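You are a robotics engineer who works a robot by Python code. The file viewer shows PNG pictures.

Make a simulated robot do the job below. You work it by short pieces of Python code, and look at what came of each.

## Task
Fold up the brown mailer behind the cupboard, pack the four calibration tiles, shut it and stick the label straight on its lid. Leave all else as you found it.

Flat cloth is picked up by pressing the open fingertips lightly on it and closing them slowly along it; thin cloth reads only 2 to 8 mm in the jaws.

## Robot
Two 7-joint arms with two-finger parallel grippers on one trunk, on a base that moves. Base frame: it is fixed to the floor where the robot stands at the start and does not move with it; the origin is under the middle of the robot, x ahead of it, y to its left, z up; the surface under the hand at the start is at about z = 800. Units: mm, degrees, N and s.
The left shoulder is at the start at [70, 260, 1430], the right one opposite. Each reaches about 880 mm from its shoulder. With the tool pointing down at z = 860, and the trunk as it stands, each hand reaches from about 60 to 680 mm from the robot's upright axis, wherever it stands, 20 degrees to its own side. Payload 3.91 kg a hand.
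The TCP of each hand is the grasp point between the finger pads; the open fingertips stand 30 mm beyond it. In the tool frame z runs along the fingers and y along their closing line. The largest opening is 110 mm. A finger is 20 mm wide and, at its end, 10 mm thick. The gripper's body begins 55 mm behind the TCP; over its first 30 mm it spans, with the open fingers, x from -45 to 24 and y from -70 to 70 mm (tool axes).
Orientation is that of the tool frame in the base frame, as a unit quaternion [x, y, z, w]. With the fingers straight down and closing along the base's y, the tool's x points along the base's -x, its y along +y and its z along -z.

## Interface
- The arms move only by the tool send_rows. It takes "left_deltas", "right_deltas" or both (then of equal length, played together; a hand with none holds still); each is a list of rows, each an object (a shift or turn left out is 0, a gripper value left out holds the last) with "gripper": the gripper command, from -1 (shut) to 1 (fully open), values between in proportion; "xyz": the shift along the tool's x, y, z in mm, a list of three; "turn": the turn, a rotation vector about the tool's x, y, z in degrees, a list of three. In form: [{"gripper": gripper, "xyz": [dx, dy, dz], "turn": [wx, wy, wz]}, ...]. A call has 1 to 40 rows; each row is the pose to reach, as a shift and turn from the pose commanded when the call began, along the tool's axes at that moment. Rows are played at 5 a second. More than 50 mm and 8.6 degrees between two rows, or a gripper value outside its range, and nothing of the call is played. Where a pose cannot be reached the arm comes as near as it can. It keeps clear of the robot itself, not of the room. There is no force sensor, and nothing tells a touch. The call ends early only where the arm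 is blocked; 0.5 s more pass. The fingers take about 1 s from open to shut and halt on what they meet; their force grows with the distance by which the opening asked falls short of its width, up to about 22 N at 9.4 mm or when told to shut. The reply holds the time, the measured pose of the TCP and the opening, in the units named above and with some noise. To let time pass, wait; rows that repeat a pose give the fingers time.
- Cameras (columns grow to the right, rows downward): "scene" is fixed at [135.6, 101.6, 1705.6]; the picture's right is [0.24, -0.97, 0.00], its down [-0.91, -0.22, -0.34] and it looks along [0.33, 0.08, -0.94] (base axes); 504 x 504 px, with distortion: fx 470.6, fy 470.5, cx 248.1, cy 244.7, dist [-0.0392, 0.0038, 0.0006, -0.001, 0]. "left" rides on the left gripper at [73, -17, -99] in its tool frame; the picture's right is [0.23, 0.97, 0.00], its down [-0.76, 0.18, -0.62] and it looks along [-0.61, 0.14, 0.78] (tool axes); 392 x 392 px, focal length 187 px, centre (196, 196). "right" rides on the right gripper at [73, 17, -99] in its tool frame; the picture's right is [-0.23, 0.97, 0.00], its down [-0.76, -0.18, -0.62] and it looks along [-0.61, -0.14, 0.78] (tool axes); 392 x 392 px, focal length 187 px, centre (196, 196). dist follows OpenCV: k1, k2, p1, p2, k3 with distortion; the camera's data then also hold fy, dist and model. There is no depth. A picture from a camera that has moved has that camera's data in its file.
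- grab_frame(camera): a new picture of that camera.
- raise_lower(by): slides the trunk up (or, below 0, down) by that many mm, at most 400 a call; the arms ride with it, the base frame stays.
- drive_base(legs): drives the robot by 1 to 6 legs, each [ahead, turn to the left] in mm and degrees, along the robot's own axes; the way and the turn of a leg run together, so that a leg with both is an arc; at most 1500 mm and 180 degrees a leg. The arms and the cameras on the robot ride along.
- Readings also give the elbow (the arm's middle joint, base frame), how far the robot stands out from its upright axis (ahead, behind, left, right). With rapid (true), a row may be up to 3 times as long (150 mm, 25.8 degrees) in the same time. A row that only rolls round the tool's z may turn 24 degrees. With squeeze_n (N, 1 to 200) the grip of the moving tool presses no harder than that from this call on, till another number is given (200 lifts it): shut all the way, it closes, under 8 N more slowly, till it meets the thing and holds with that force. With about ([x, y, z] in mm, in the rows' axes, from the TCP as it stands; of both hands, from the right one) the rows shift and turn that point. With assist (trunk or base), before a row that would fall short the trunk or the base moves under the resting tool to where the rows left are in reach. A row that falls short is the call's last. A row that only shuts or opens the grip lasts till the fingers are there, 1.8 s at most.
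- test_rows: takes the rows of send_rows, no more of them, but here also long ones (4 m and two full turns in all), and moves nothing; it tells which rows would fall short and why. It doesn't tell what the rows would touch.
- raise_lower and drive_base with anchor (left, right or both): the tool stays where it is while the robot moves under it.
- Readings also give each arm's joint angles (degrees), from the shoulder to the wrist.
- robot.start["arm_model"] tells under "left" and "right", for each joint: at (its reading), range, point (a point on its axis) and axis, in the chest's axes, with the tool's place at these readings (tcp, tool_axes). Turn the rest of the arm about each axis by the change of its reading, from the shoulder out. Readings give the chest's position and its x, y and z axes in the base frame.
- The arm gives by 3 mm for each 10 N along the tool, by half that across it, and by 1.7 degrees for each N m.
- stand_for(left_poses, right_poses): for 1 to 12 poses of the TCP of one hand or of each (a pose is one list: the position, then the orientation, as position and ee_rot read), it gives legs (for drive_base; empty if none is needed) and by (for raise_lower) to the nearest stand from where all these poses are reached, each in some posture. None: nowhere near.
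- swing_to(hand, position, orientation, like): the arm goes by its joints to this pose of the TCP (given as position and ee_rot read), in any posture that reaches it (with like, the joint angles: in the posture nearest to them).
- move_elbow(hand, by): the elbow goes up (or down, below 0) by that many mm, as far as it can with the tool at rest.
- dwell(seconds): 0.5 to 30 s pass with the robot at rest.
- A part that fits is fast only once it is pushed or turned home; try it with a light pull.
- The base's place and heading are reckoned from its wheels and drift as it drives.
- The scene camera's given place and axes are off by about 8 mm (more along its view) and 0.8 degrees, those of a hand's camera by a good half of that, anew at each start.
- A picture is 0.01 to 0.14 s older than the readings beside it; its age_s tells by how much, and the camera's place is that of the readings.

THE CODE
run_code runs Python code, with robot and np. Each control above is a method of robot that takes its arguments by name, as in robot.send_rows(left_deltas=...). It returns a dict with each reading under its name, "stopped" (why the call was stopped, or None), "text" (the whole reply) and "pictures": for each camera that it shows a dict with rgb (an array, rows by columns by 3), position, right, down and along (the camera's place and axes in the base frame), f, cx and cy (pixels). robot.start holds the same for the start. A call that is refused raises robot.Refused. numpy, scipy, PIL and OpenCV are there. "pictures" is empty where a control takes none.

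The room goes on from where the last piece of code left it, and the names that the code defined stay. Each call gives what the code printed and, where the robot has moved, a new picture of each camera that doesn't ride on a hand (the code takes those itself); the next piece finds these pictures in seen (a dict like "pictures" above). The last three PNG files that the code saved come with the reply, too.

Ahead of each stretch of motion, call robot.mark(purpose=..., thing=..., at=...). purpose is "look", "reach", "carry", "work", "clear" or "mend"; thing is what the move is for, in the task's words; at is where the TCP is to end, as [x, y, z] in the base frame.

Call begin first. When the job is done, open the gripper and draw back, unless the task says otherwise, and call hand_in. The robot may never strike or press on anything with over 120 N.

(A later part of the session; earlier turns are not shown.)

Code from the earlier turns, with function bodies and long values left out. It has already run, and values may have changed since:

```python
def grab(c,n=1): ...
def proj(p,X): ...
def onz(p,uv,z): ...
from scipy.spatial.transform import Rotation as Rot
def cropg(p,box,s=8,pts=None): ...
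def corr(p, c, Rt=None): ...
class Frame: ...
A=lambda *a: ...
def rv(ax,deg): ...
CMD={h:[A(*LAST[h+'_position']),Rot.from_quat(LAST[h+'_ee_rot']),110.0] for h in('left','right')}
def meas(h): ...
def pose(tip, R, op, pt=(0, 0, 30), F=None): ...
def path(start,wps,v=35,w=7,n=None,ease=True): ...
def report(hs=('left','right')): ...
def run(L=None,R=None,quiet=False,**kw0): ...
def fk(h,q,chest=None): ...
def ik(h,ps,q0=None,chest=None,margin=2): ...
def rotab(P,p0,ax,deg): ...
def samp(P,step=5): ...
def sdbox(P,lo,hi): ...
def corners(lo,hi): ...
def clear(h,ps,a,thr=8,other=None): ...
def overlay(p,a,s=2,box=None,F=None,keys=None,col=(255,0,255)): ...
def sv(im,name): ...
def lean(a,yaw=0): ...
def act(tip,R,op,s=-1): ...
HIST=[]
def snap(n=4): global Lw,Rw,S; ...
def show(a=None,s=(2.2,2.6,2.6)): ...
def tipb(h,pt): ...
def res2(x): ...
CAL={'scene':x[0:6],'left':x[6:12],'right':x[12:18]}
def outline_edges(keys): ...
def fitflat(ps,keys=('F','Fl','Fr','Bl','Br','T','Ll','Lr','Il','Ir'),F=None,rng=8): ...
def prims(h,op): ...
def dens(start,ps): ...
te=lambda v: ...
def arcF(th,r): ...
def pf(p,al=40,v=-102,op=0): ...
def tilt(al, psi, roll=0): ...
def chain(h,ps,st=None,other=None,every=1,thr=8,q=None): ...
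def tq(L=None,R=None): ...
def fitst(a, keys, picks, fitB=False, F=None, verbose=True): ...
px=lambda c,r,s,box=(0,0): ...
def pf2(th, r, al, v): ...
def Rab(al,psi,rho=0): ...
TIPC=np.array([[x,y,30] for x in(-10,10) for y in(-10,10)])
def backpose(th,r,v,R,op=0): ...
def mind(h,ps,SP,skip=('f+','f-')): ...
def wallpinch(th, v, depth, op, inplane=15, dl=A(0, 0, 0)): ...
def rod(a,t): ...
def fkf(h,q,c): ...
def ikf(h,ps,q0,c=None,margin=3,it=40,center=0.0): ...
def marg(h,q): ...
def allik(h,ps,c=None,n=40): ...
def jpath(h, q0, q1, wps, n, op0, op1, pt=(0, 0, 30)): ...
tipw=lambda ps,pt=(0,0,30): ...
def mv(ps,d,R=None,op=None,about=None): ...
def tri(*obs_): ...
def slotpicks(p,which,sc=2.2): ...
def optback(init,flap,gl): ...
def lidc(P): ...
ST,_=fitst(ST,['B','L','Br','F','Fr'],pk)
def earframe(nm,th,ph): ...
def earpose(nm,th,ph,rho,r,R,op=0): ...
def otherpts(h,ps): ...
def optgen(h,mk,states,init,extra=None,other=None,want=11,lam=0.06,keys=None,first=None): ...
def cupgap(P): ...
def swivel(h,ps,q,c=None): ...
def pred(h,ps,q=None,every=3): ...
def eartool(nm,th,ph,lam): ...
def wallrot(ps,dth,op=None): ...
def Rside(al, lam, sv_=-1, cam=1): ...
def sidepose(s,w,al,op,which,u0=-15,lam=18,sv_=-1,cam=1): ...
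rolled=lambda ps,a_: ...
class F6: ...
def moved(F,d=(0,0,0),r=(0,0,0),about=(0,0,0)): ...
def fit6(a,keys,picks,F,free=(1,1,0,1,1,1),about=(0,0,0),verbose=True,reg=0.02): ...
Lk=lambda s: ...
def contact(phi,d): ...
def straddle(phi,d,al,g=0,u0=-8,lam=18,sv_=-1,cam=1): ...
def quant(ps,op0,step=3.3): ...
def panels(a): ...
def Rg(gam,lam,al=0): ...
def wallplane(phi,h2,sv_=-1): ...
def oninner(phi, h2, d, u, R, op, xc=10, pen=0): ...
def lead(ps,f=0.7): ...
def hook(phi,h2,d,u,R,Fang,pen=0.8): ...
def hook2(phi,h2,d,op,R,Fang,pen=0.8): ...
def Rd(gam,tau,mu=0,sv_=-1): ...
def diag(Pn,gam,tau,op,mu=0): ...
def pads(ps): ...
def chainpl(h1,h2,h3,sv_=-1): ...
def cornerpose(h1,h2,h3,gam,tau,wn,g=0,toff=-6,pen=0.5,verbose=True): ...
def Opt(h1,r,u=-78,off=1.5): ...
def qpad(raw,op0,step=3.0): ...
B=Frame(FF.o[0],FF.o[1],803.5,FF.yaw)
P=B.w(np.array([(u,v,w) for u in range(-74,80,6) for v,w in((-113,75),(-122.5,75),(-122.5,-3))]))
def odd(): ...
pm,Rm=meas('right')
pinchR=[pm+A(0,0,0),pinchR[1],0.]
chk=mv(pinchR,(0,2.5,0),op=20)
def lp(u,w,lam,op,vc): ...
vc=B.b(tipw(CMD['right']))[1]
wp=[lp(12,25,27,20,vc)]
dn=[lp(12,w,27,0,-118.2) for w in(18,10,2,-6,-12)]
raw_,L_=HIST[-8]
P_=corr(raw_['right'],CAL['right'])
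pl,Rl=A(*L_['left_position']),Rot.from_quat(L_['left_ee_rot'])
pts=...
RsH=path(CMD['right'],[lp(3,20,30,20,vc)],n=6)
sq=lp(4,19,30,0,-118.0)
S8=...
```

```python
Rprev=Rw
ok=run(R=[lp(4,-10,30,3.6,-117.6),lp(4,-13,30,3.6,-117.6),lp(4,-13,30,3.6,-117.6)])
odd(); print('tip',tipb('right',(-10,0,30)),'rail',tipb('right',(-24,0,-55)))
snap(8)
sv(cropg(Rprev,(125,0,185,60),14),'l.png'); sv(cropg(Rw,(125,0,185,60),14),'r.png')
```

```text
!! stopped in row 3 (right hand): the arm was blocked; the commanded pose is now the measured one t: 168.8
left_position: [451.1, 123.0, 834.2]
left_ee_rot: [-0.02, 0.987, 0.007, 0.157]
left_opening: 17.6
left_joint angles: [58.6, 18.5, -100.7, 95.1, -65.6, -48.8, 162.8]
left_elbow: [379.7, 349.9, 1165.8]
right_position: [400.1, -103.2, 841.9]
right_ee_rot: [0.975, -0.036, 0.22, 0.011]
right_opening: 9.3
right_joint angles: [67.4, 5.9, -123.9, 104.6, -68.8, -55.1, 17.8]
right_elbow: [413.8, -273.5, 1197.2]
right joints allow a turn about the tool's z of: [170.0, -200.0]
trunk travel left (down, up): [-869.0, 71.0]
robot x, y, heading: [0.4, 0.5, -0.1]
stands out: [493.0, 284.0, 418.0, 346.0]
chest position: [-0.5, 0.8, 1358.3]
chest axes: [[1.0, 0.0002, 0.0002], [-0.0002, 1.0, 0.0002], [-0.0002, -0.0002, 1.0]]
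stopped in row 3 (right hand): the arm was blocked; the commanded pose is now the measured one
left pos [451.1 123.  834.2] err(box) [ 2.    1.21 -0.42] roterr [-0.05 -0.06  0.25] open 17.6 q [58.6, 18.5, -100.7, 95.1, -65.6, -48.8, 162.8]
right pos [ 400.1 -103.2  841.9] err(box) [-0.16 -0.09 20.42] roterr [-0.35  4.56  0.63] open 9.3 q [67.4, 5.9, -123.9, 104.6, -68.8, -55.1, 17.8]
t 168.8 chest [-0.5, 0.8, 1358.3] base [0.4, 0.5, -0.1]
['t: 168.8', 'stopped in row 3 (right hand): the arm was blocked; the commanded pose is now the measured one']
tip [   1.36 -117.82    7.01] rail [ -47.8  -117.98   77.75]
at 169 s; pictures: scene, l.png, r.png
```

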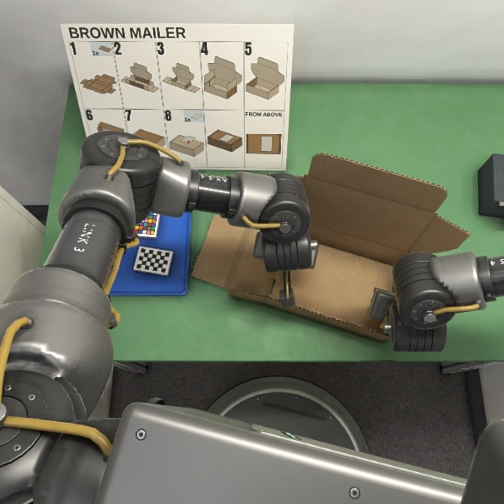

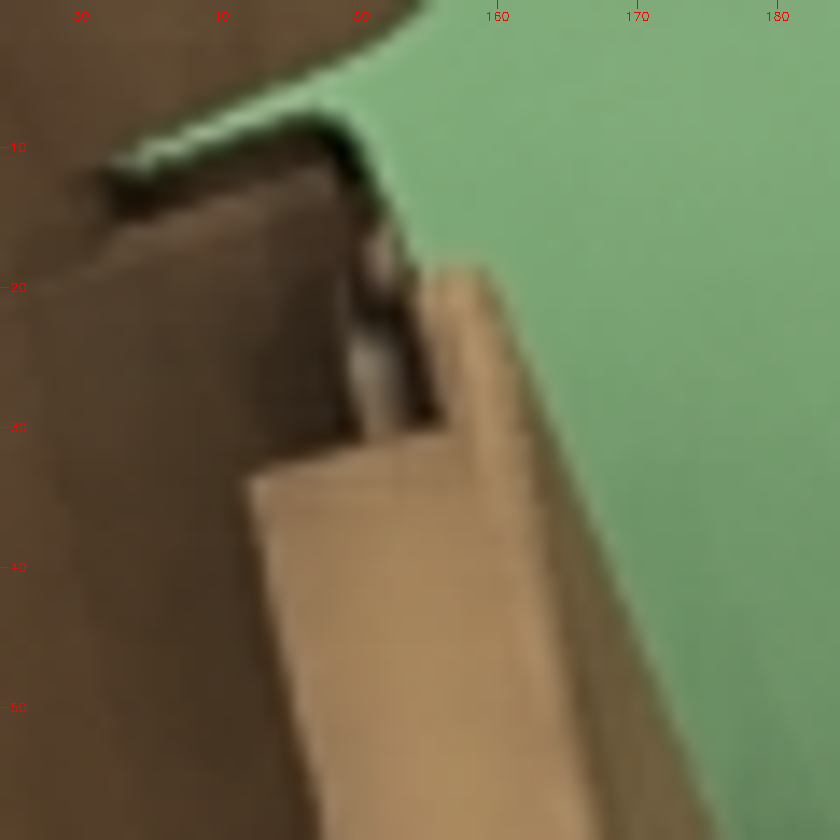

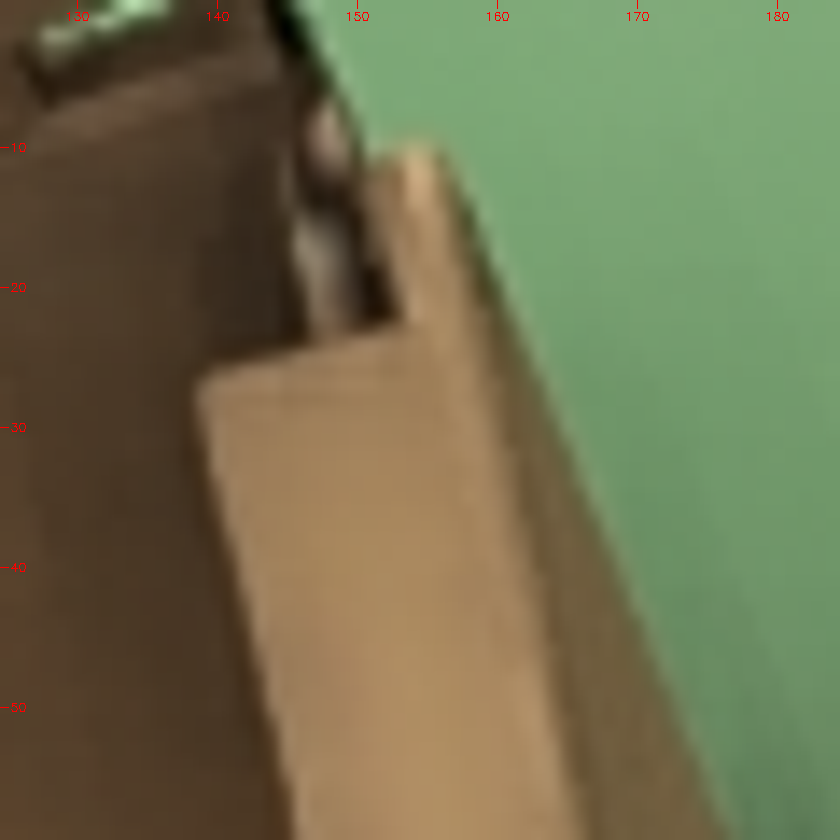

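```python
pm,Rm=meas('right'); CMD['right']=[pm,Rm,3.6]
pm2,Rm2=meas('left'); print(B.R.inv().apply(pm2-CMD['left'][0]))
pinchR=[pm,Rm,0.]
chk=mv(pinchR,(0,2.0,4),op=19)
robot.mark(purpose='work',thing='brown mailer: check that the right wall is locked',at=[float(x) for x in chk[0]])
ok=run(R=[chk,chk])
odd()
snap(8); S8=corr(grab('scene',10),CAL['scene'])
sv(overlay(Rw,None,2.6),'l.png'); sv(cropg(Rw,(125,0,185,60),14),'r.png'); sv(cropg(S8,(340,225,440,345),8),'s.png')
```

```text
[ 2.    1.21 -0.42]
left pos [451.2 123.  834.1] err(box) [ 2.1   1.22 -0.52] roterr [-0.04  0.05  0.14] open 17.6 q [58.5, 18.4, -100.8, 94.9, -65.4, -48.8, 162.6]
right pos [ 399.8 -102.1  845.3] err(box) [-0.39 -0.93 -0.6 ] roterr [ 0.22 -0.46  0.16] open 19.1 q [67.3, 5.5, -123.8, 104.7, -69.6, -55.7, 18.7]
t 169.9 chest [-0.1, 0.4, 1358.6] base [0.4, 0.5, -0.1]
['t: 169.9']
at 170 s; pictures: scene, l.png, r.png, s.png
```

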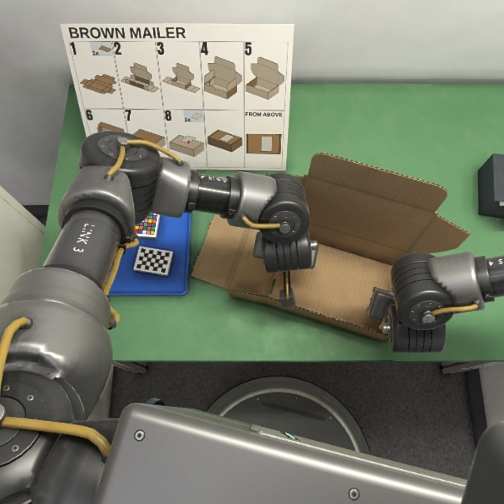

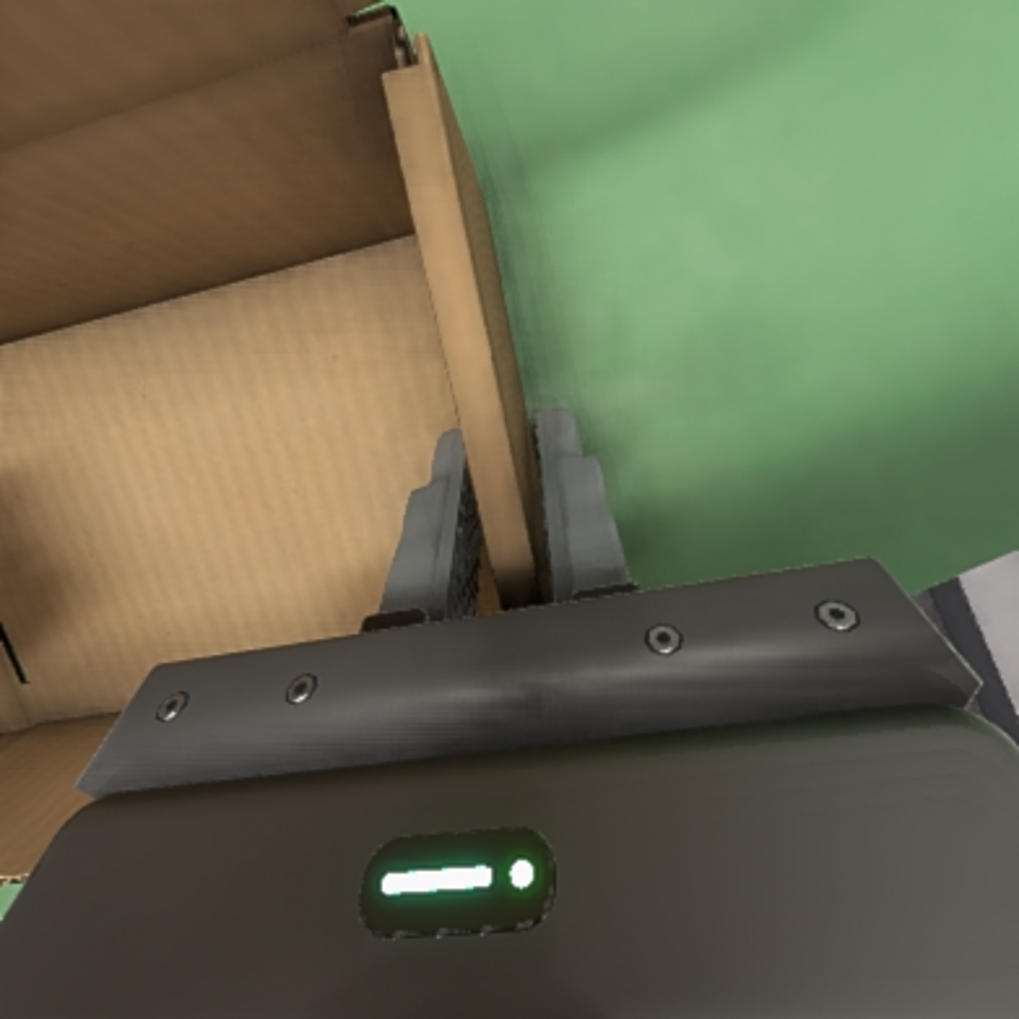

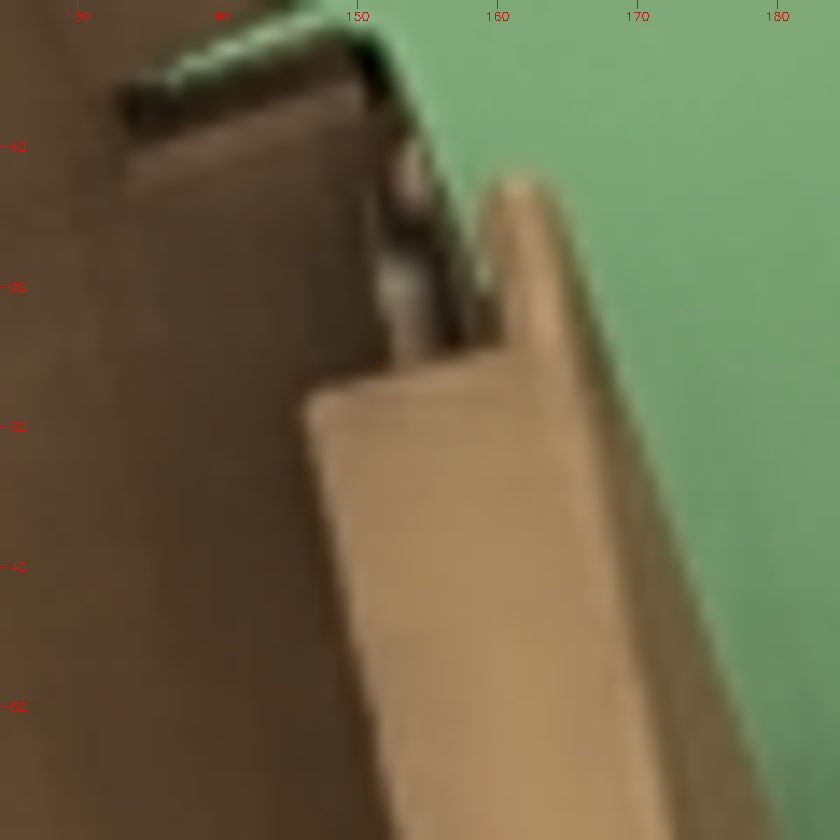

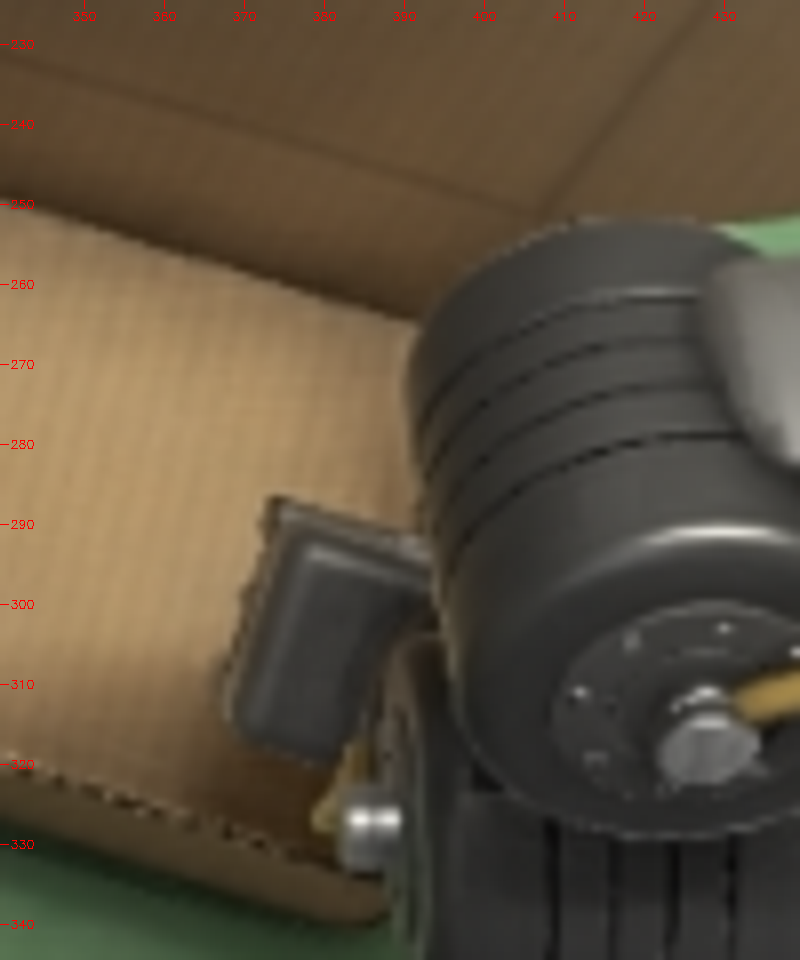

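```python
picks=[(Rw,(146.3,28),None,A(74,-113.3,75)),(Rw,(161.5,12),'Or',2),(Rw,(151,3),'B',1),(Rw,px(0,345,2.6),'B',(0,3)),(Rw,px(412,234,2.6),'B',(0,3)),(Rw,px(24,682,2.6),None,A(-56.5,114.25,0)),(Rw,px(0,880,2.6),'F',(1,2)),(S,(340.5,318.5),'F',(1,2)),(S,(192.5,276),'Il',3),(S,(216,216),'Il',2)]
aa,FF=fit6(dict(ST,Sr=90,B=84.5),['B','F'],picks,B,free=(1,1,0,0,0,1),reg=0.05)
sv(overlay(S,aa,3.5,(180,140,490,370),F=FF),'s.png'); sv(overlay(Rw,aa,2.6,F=FF),'r.png'); sv(overlay(Lw,aa,2.6,F=FF),'l.png')
```

```text
{'B': 85.7, 'F': 88.2} d [ 3.67 -1.41  0.    0.    0.    0.62] res [ 0.3 -0.5  0.4 -0.   0.5 -0.1  0.8  0.3  0.2  1.6  0.  -0.1 -1.7  0.3 -0.9 -2. ]
at 170 s; pictures: s.png, r.png, l.png
```

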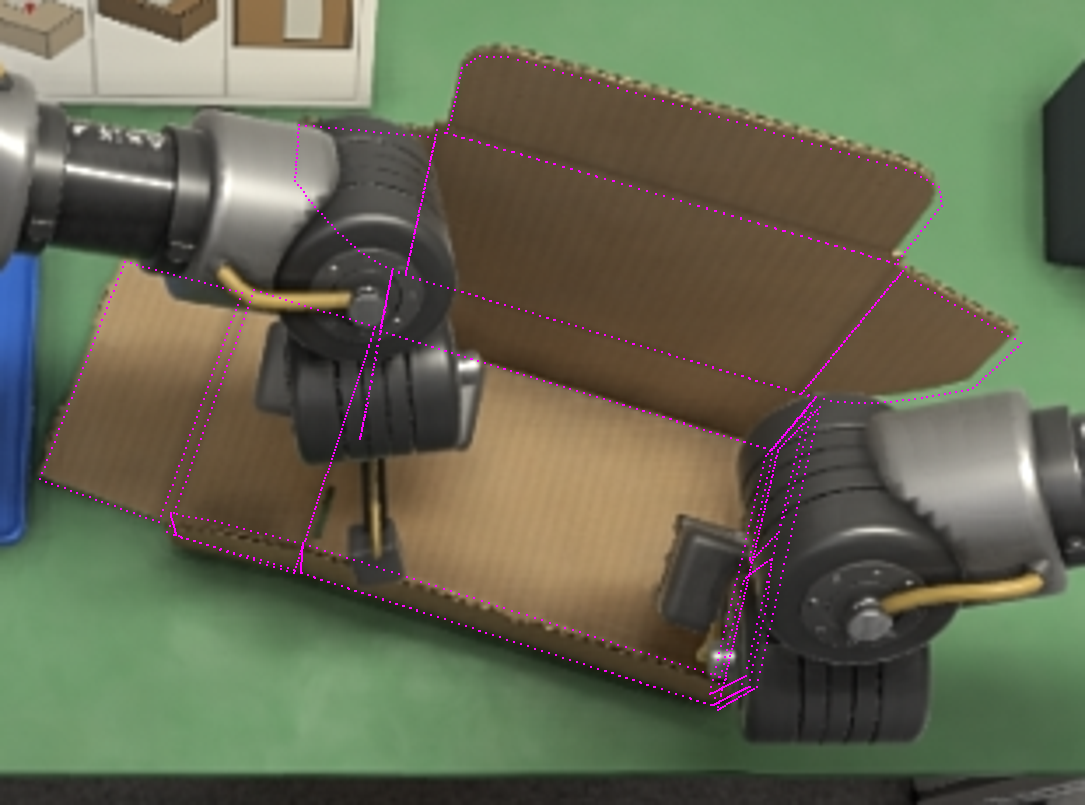

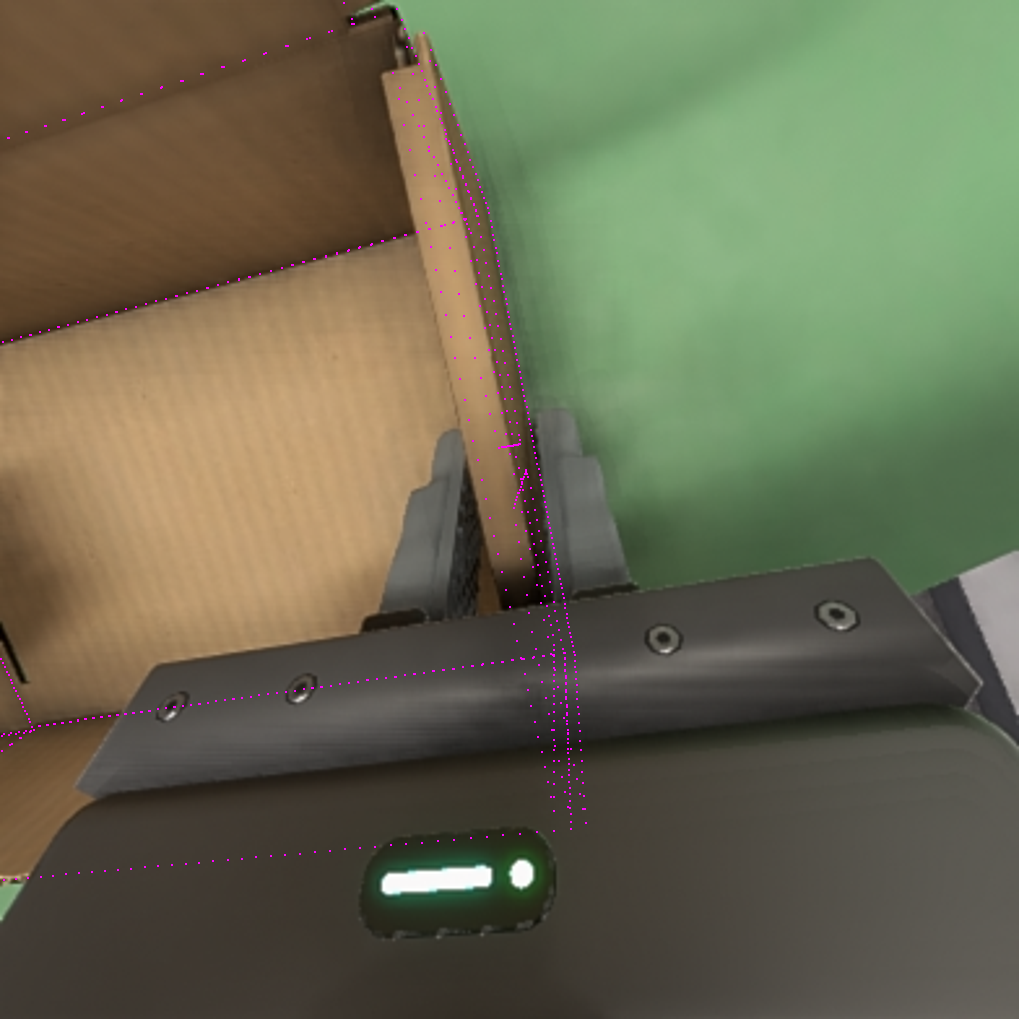

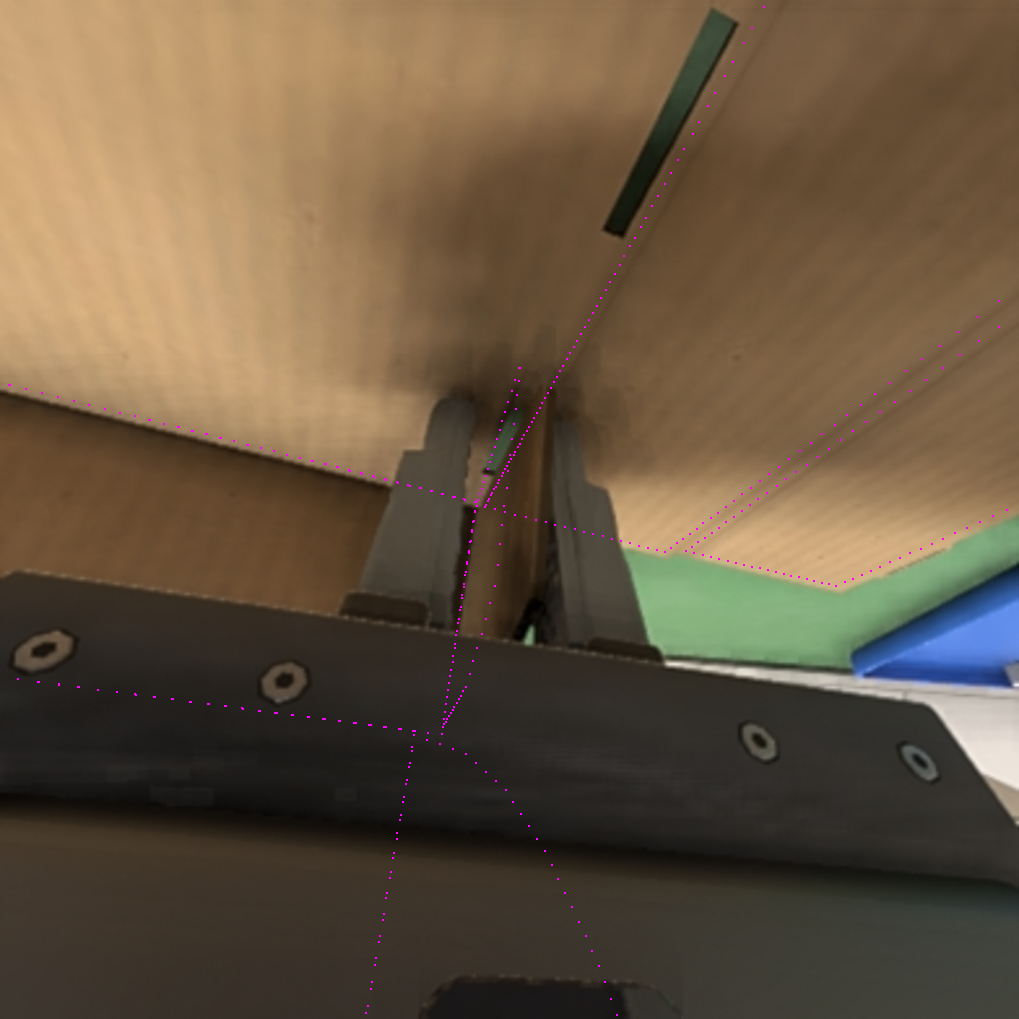

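```python
B=Frame(FF.o[0],FF.o[1],803.5,FF.yaw); ST.update(B=85.3,F=88.2,Sr=90,Ir=180,Or=90,Bl=88,Fl=-1,Fr=90,Br=90,L=1)
def RL(al,lam,yaw=0):
    return rv((0,0,1),yaw)*Rside(al,lam,1,-1)
specs=[(-6,RL(14,10)),(20,RL(18,12)),(50,RL(22,10)),(80,RL(24,6)),(110,RL(24,2)),(138,RL(22,-1)),(162,RL(20,-3))]
pF=[earpose('Fl',88.2,ph,52,42,R) for ph,R in specs]
o,er,ee,ni=earframe('Bl',85.3,90)
l1=mv(CMD['left'],(-30,1,45),op=18); l2=pose((-35,135,92),RL(5,16),4); l3=pose((-88,164,92),RL(12,11),0)
toF=path(CMD['left'],[l1,l2,l3,pF[0]],v=30)
swF=path(pF[0],pF[1:],v=14)
print(len(toF),len(swF),tq(toF),tq(toF+swF)); pred('left',toF+swF,every=3)
for p_ in toF: print(B.b(tipw(p_)).round(),clear('left',p_,ST,other=CMD['right']))
for p_,(ph,R) in zip(pF,specs):
    cam=dict(Lw); Rr=p_[1]*meas('left')[1].inv(); cam.update(position=p_[0]+Rr.apply(Lw['position']-meas('left')[0]),right=Rr.apply(Lw['right']),down=Rr.apply(Lw['down']),along=Rr.apply(Lw['along']))
    print(ph,clear('left',p_,dict(ST,Fl=ph),other=CMD['right']),proj(cam,B.w(np.array([(40,-113,0),(-40,-113,0)]))).round())
```

```text
9 13 (row 3: joint 5, 7 at its end (1 is at the shoulder); short by 28.0 mm and 2.0 degrees; another posture of the (row 3: joint 5, 7 at its end (1 is at the shoulder); short by 28.0 mm and 2.0 degrees; another posture of the
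   0 [ 59.  19. -99.  99. -72. -50. 169.] [ 382.  353. 1164.] 0.0
   3 [ 56.  29. -88. 119. -81. -48. 169.] [ 358.  418. 1168.] 14.9
   6 [ 50.  42. -83. 131. -76. -44. 164.] [ 304.  489. 1167.] 0.0
   9 [ 40.  46. -80. 122. -57. -44. 139.] [ 256.  512. 1144.] 0.0
   12 [ 40.  47. -77. 116. -52. -34. 132.] [ 255.  517. 1148.] 0.0
   15 [ 44.  41. -76. 108. -57. -26. 134.] [ 287.  486. 1144.] 0.0
   18 [ 48.  33. -78. 104. -64. -24. 141.] [ 321.  441. 1139.] 0.0
   21 [ 49.  29. -81. 105. -69. -25. 147.] [ 336.  415. 1136.] 0.0
  min cupboard gap 52 max err 14.9
[ 23. 113.  19.] ['f+/Bl -0', 'k+/Bl -0']
[ 10. 114.  38.] ['f+/Bl 2', 'k+/Bl 6']
[ -6. 116.  61.] []
[-23. 128.  86.] []
[-47. 141.  92.] []
[-78. 159.  92.] []
[-90. 165.  89.] []
[-94. 168.  66.] ['f+/Fl 5', 'f-/Fl 5']
[-96. 168.  40.] ['f+/Fl 7', 'f-/Fl 7']
-6 ['f+/Fl 2', 'f-/Fl 3', 'k+/Fl 7', 'k-/Fl 6'] [[ -1. 152.]
 [-39.  95.]]
20 ['f+/Fl 5', 'f-/Fl 2', 'k-/Fl 8'] [[  6. 128.]
 [-34.  64.]]
50 ['f-/Fl 2'] [[ 18. 113.]
 [-17.  42.]]
80 ['f-/Fl 2'] [[ 34. 114.]
 [  7.  39.]]
110 ['f-/Fl 3', 'k-/Fl 8'] [[ 47. 126.]
 [ 27.  53.]]
138 ['f+/Fl 8', 'f-/Fl 2', 'k-/Fl 7'] [[ 55. 144.]
 [ 39.  74.]]
162 ['f+/Fl 5', 'f-/Fl 2', 'k-/Fl 6'] [[ 61. 165.]
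 [ 48. 100.]]
at 170 s; pictures: scene
```

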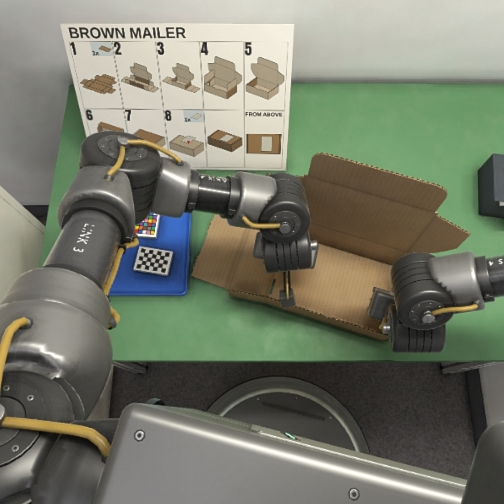

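```python
def RL(al,lam,yaw=0):
    R=Rside(al,lam,1,-1); return R*rv((0,0,1),-yaw)
specs=[(-8,RL(15,4,-28)),(20,RL(17,5,-26)),(50,RL(20,5,-22)),(80,RL(22,3,-18)),(110,RL(22,0,-14)),(138,RL(21,-2,-10)),(161,RL(20,-3,-8))]
pF=[earpose('Fl',88.2,ph,52,42,R) for ph,R in specs]
l1=pose((-2,116,30),RL(4,17,-2),22); l2=pose((-35,132,86),RL(14,9,-22),6); l3=pose((-92,166,90),RL(15,4,-28),0)
toF=path(CMD['left'],[l1,l2,l3,pF[0]],v=28)
swF=path(pF[0],pF[1:],v=14)
print(len(toF),len(swF),tq(toF),tq(toF+swF)); pred('left',toF+swF,every=3)
for p_ in toF: print(B.b(tipw(p_)).round(),clear('left',p_,ST,other=CMD['right']))
for p_,(ph,R) in zip(pF,specs): print(ph,clear('left',p_,dict(ST,Fl=ph),other=CMD['right']))
```

```text
11 13 OK OK
   0 [  58.   21. -100.  100.  -66.  -50.  162.] [ 377.  366. 1163.] 0.0
   3 [ 61.  30. -98. 115. -64. -43. 150.] [ 369.  422. 1190.] 0.0
   6 [ 63.  40. -98. 125. -62. -34. 135.] [ 344.  480. 1215.] 0.0
   9 [ 58.  44. -99. 125. -57. -35. 125.] [ 317.  500. 1199.] 0.0
   12 [ 55.  45. -97. 118. -52. -33. 118.] [ 306.  504. 1189.] 0.0
   15 [ 55.  44. -94. 112. -49. -26. 118.] [ 310.  500. 1189.] 0.0
   18 [ 57.  37. -92. 106. -53. -20. 126.] [ 336.  465. 1182.] 0.0
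   21 [ 57.  31. -92. 104. -58. -20. 137.] [ 355.  428. 1172.] 0.0
   23 [ 57.  29. -92. 105. -60. -22. 142.] [ 358.  416. 1167.] 0.0
  min cupboard gap 80 max err 0.0
[ 19. 114.  12.] ['f+/Bl 3', 'k+/Bl 4']
[  3. 115.  24.] ['f+/Bl 6', 'k+/Bl 8']
[ -8. 118.  39.] []
[-17. 121.  60.] []
[-25. 126.  78.] []
[-38. 134.  87.] []
[-65. 151.  89.] []
[-88. 165.  90.] []
[-96. 166.  84.] []
[-99. 167.  62.] ['f+/Fl 7']
[-100.  167.   40.] ['k+/Fl 8']
-8 ['f+/Fl 2', 'f-/Fl 7', 'k+/Fl 5', 'k-/Fl 7']
20 ['f+/Fl 2', 'f-/Fl 3', 'k+/Fl 8', 'k-/Fl 8']
50 ['f+/Fl 6', 'f-/Fl 2']
80 ['f-/Fl 2']
110 ['f-/Fl 3', 'k-/Fl 7']
138 ['f-/Fl 2', 'k-/Fl 6']
161 ['f+/Fl 6', 'f-/Fl 2', 'k-/Fl 6']
at 170 s; pictures: scene
```

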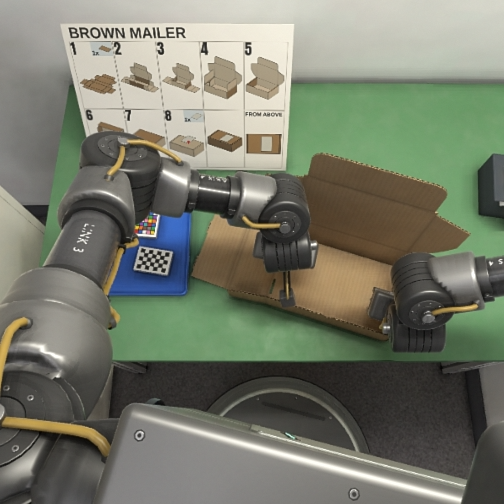

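```python
robot.mark(purpose='reach',thing='brown mailer: front-left ear',at=[float(x) for x in pF[0][0]])
ok=run(toF)
snap(6); sv(overlay(Lw,ST,2.6),'l.png'); sv(overlay(S,ST,3.5,(180,140,490,370)),'s.png')
q=proj(Lw,B.w(A(0,-113,20))); print(q); bx=(max(0,int(q[0])-60),max(0,int(q[1])-70),max(0,int(q[0])-60)+120,max(0,int(q[1])-70)+140); sv(cropg(Lw,bx,7),'r.png')
```

```text
!! stopped in row 11 (left hand): the arm was blocked; the commanded pose is now the measured one t: 173.1
left_position: [327.9, 195.5, 894.2]
left_ee_rot: [0.271, 0.952, -0.126, 0.068]
left_opening: 0.0
left_joint angles: [58.2, 44.7, -100.0, 124.6, -54.6, -34.9, 123.2]
left_elbow: [312.1, 503.6, 1200.6]
right_position: [397.6, -101.3, 847.6]
right_ee_rot: [0.974, -0.038, 0.221, 0.01]
right_opening: 19.6
right_joint angles: [67.4, 5.4, -123.5, 104.9, -70.3, -55.1, 19.3]
right_elbow: [411.2, -268.3, 1194.2]
left joints allow a turn about the tool's z of: [300.0, -50.0]
trunk travel left (down, up): [-872.0, 68.0]
robot x, y, heading: [0.4, 0.5, -0.1]
stands out: [489.0, 284.0, 575.0, 343.0]
chest position: [-2.6, -0.1, 1359.4]
chest axes: [[1.0, -0.0005, 0.0023], [0.0005, 1.0, 0.0004], [-0.0023, -0.0004, 1.0]]
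stopped in row 11 (left hand): the arm was blocked; the commanded pose is now the measured one
left pos [327.9 195.5 894.2] err(box) [ 0.46  1.6  22.02] roterr [-0.79 -0.7   0.09] open 0.0 q [58.2, 44.7, -100.0, 124.6, -54.6, -34.9, 123.2]
right pos [ 397.6 -101.3  847.6] err(box) [-2.66 -0.29  1.7 ] roterr [ 0.17 -0.13 -0.2 ] open 19.6 q [67.4, 5.4, -123.5, 104.9, -70.3, -55.1, 19.3]
t 173.1 chest [-2.6, -0.1, 1359.4] base [0.4, 0.5, -0.1]
[ 66.53 206.66]
at 173 s; pictures: scene, l.png, s.png, r.png
```

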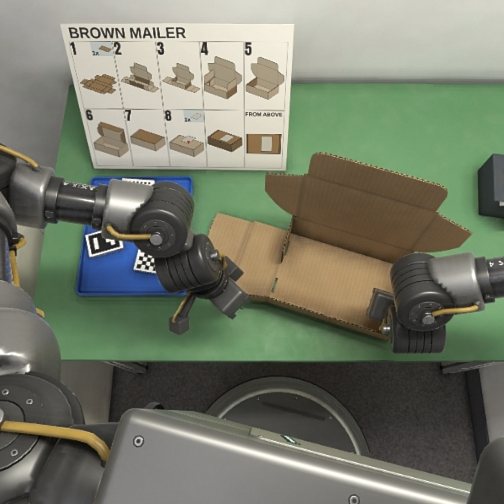

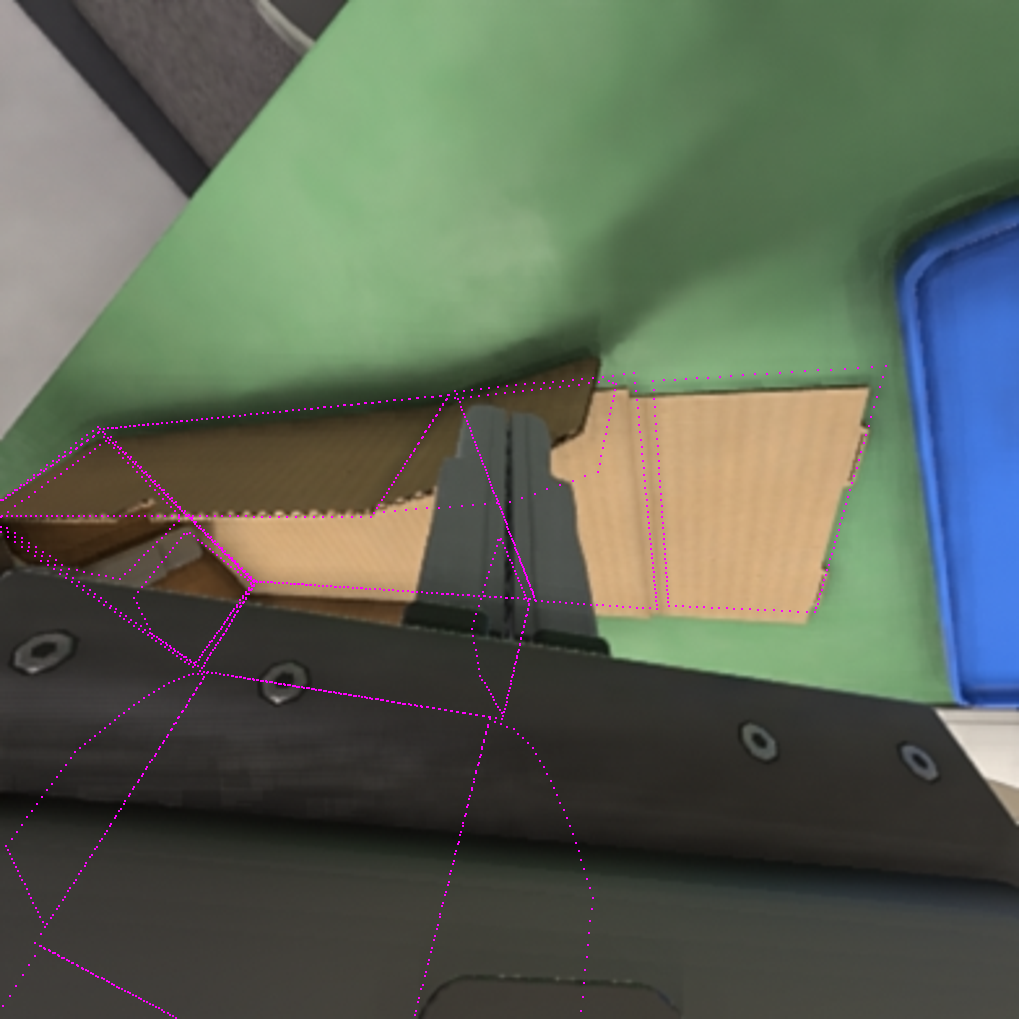

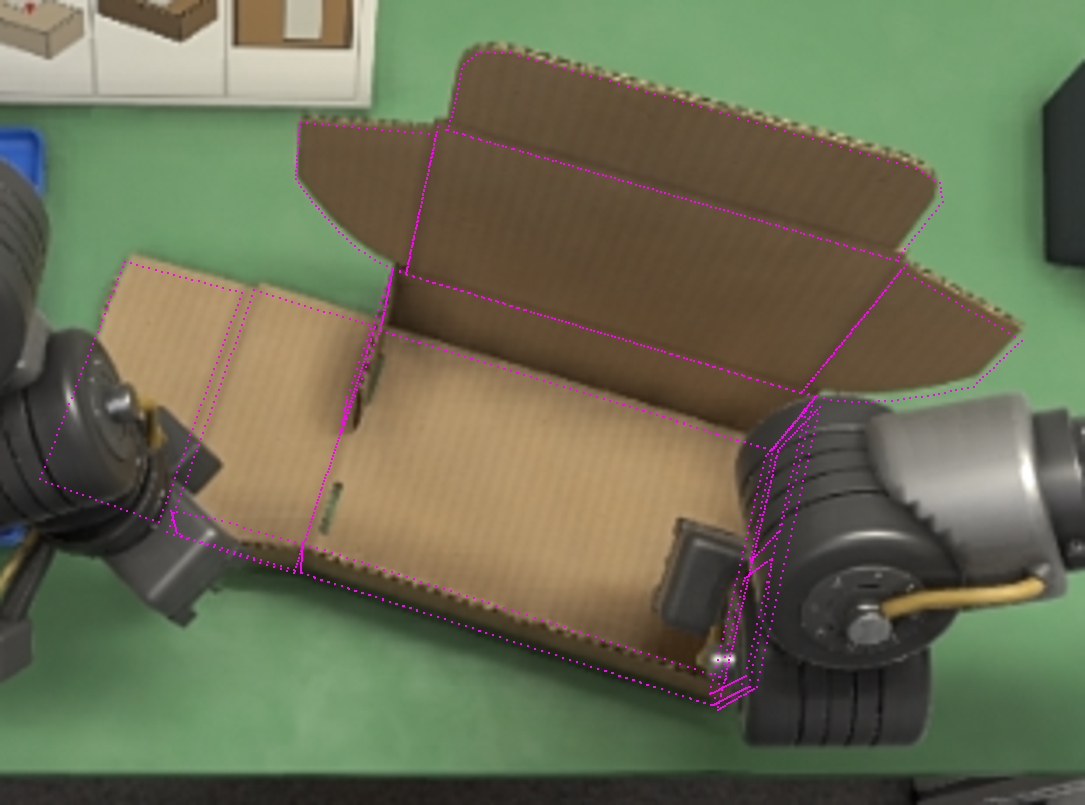

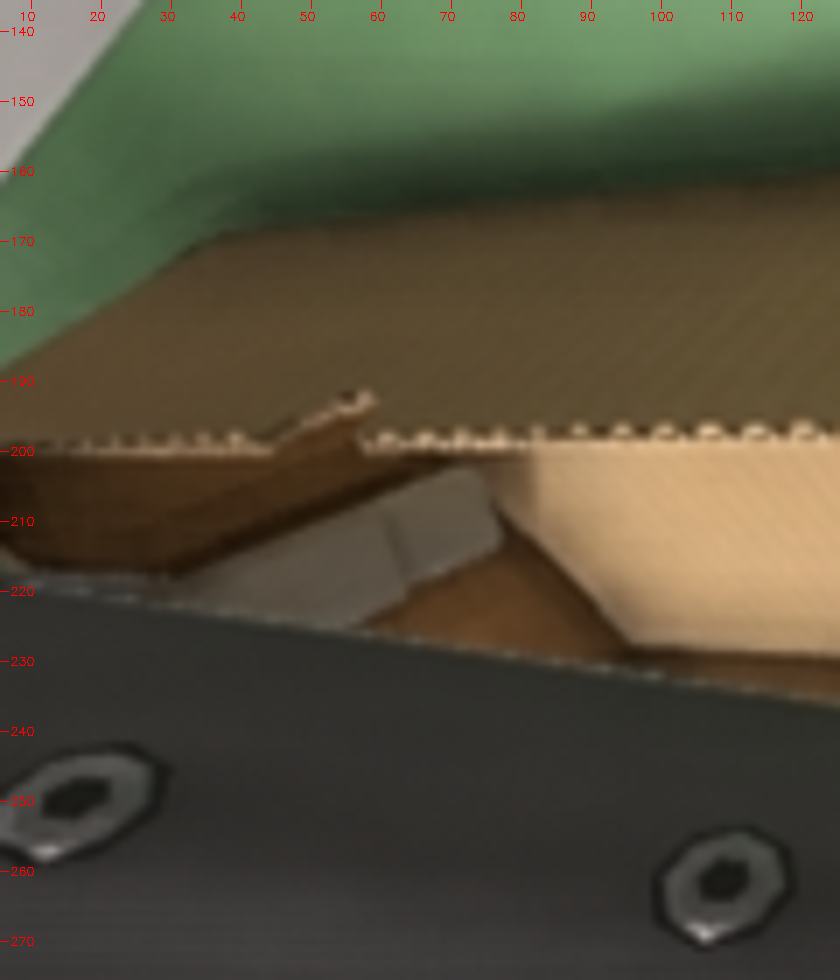

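```python
pm,Rm=meas('left'); CMD['left']=[pm,Rm,0.]
picks=[(Lw,px(868,388,2.6),'Il',3),(Lw,px(808,622,2.6),'Il',2),(Lw,px(628,390,2.6),'Ol',3),(Lw,px(650,616,2.6),'Ol',2),(Lw,px(598,357,2.6),'Fl',4),(Lw,px(583,431,2.6),'Fl',3),(Lw,px(376,513,2.6),'F',2),(Lw,(20,199.5),'F',(1,2)),(Lw,(37,169),None,A(-78,-122,-3)),(Lw,(130,229.7),None,A(75,-20,0)),
 (Rw,(161.5,12),'Or',2),(S,px(131,255,3.5,(180,140)),'Il',2),(S,px(261,284,3.5,(180,140)),'Ol',2),(S,px(353,430,3.5,(180,140)),'Bl',4)]
picks=[p for p in picks if not(p[2] is None and p[3][0]==75) and p[0] is not Rw]
picks+=[(Lw,(130,229.7),'B',(0,3))]
aa,FF=fit6(dict(ST,Fl=-12),['F','Fl','Bl'],picks,B,free=(1,1,0,0,0,1),reg=0.05)
print('inner wall foot',FF.b(onz(Lw,np.array([(78,208.5),(87,217.5),(95,227.5)]),803.5+0.3)).round(1))
p_,R_=meas('left'); print(FF.b(R_.apply(TIPC)+p_).round(1)); print(panels(aa)['Fl'].round(1))
sv(overlay(Lw,aa,2.6,F=FF),'l.png')
```

```text
{'F': 83.2, 'Fl': -14.4, 'Bl': 91.0} d [ 8.93 -2.47  0.    0.    0.    0.28] res [ 0.3 -0.4  0.  -1.3  0.1  0.7  2.1 -0.3  0.5  1.  -2.5 -0.1 -2.9  2.  -0.5  4.1 -2.2  0.4 -1.1  0.1 -1.4  0.6 -2.1 -4.1]
inner wall foot [[  18.8 -127.3    0.3]
 [  47.2 -128.3    0.3]
 [  83.1 -135.9    0.3]]
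[[-103.6  158.1   65.9]
 [ -94.1  175.2   61.9]
 [-121.1  166.9   62. ]
 [-111.7  184.    57.9]]
[[ -76.9  117.5    2.2]
 [ -85.2  117.5   71.7]
 [ -96.5  163.5   66.8]
 [-101.2  187.7   53.7]
 [ -95.2  187.7    3. ]
 [ -94.1  184.8    0.1]]
at 173 s; pictures: l.png
```

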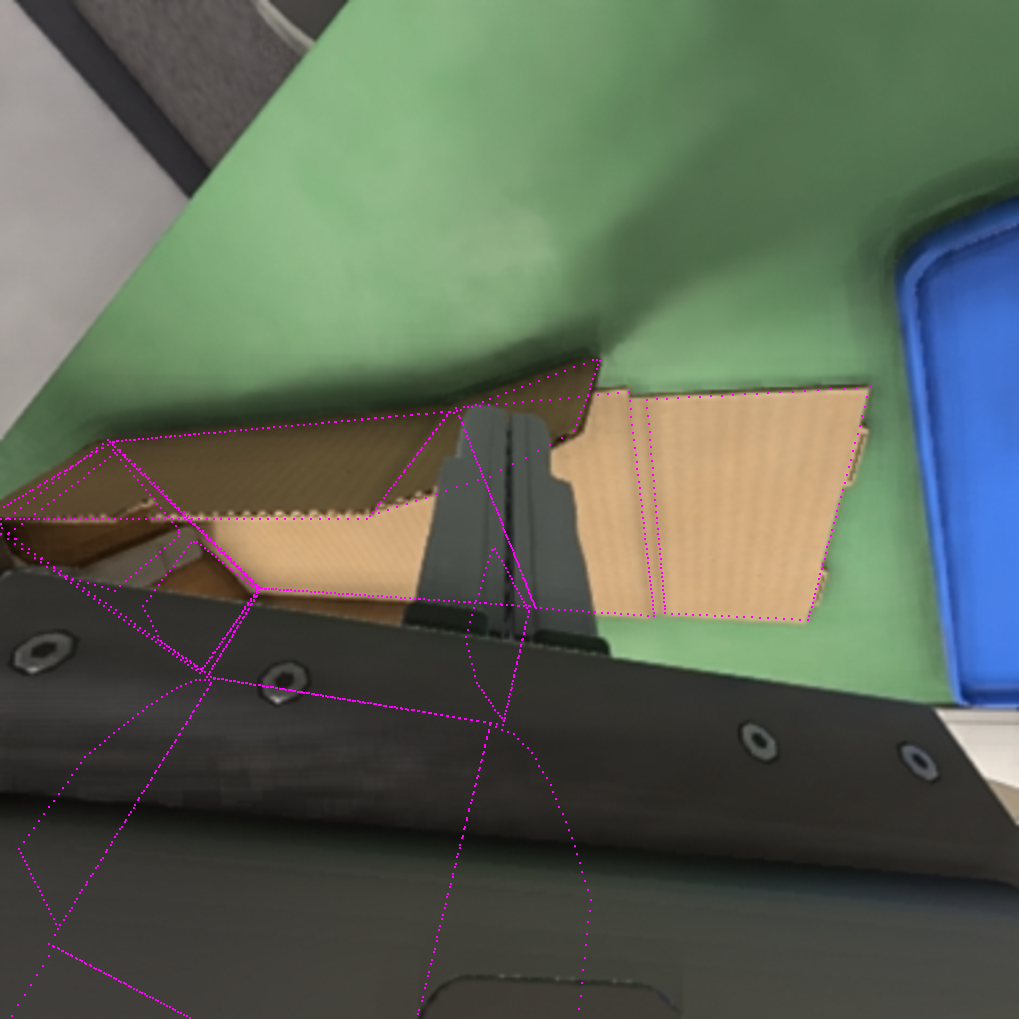

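```python
st0=mv(pF[0],(-9,-2,0))
Ls=[mv(CMD['left'],(-2,0,9)),mv(CMD['left'],(-13,-2,6)),mv(st0,(-3,0,12)),st0]
holdR=mv(CMD['right'],(0,-1.5,-1),op=0)
robot.mark(purpose='mend',thing='brown mailer: left fingertip off the ear and behind it; right grips the right wall',at=[float(x) for x in st0[0]])
ok=run(Ls,[holdR,holdR,holdR,mv(holdR,(0,0,-3))])
snap(6); sv(overlay(Lw,ST,2.6),'l.png'); sv(overlay(S,ST,3.5,(180,140,490,370)),'s.png'); sv(overlay(Rw,ST,2.6),'r.png')
```

```text
left pos [315.4 192.3 874.7] err(box) [-2.77 -0.54  2.52] roterr [0.1  0.17 0.04] open 0.0 q [55.0, 43.4, -100.4, 122.7, -53.8, -37.0, 121.8]
right pos [398.  -98.9 846.3] err(box) [-2.44  3.63  4.4 ] roterr [ 0.27  0.01 -0.17] open 9.1 q [67.3, 5.7, -123.5, 104.9, -69.6, -55.4, 18.7]
t 175.0 chest [-1.1, -0.1, 1359.0] base [0.4, 0.5, -0.1]
at 175 s; pictures: scene, l.png, s.png, r.png
```

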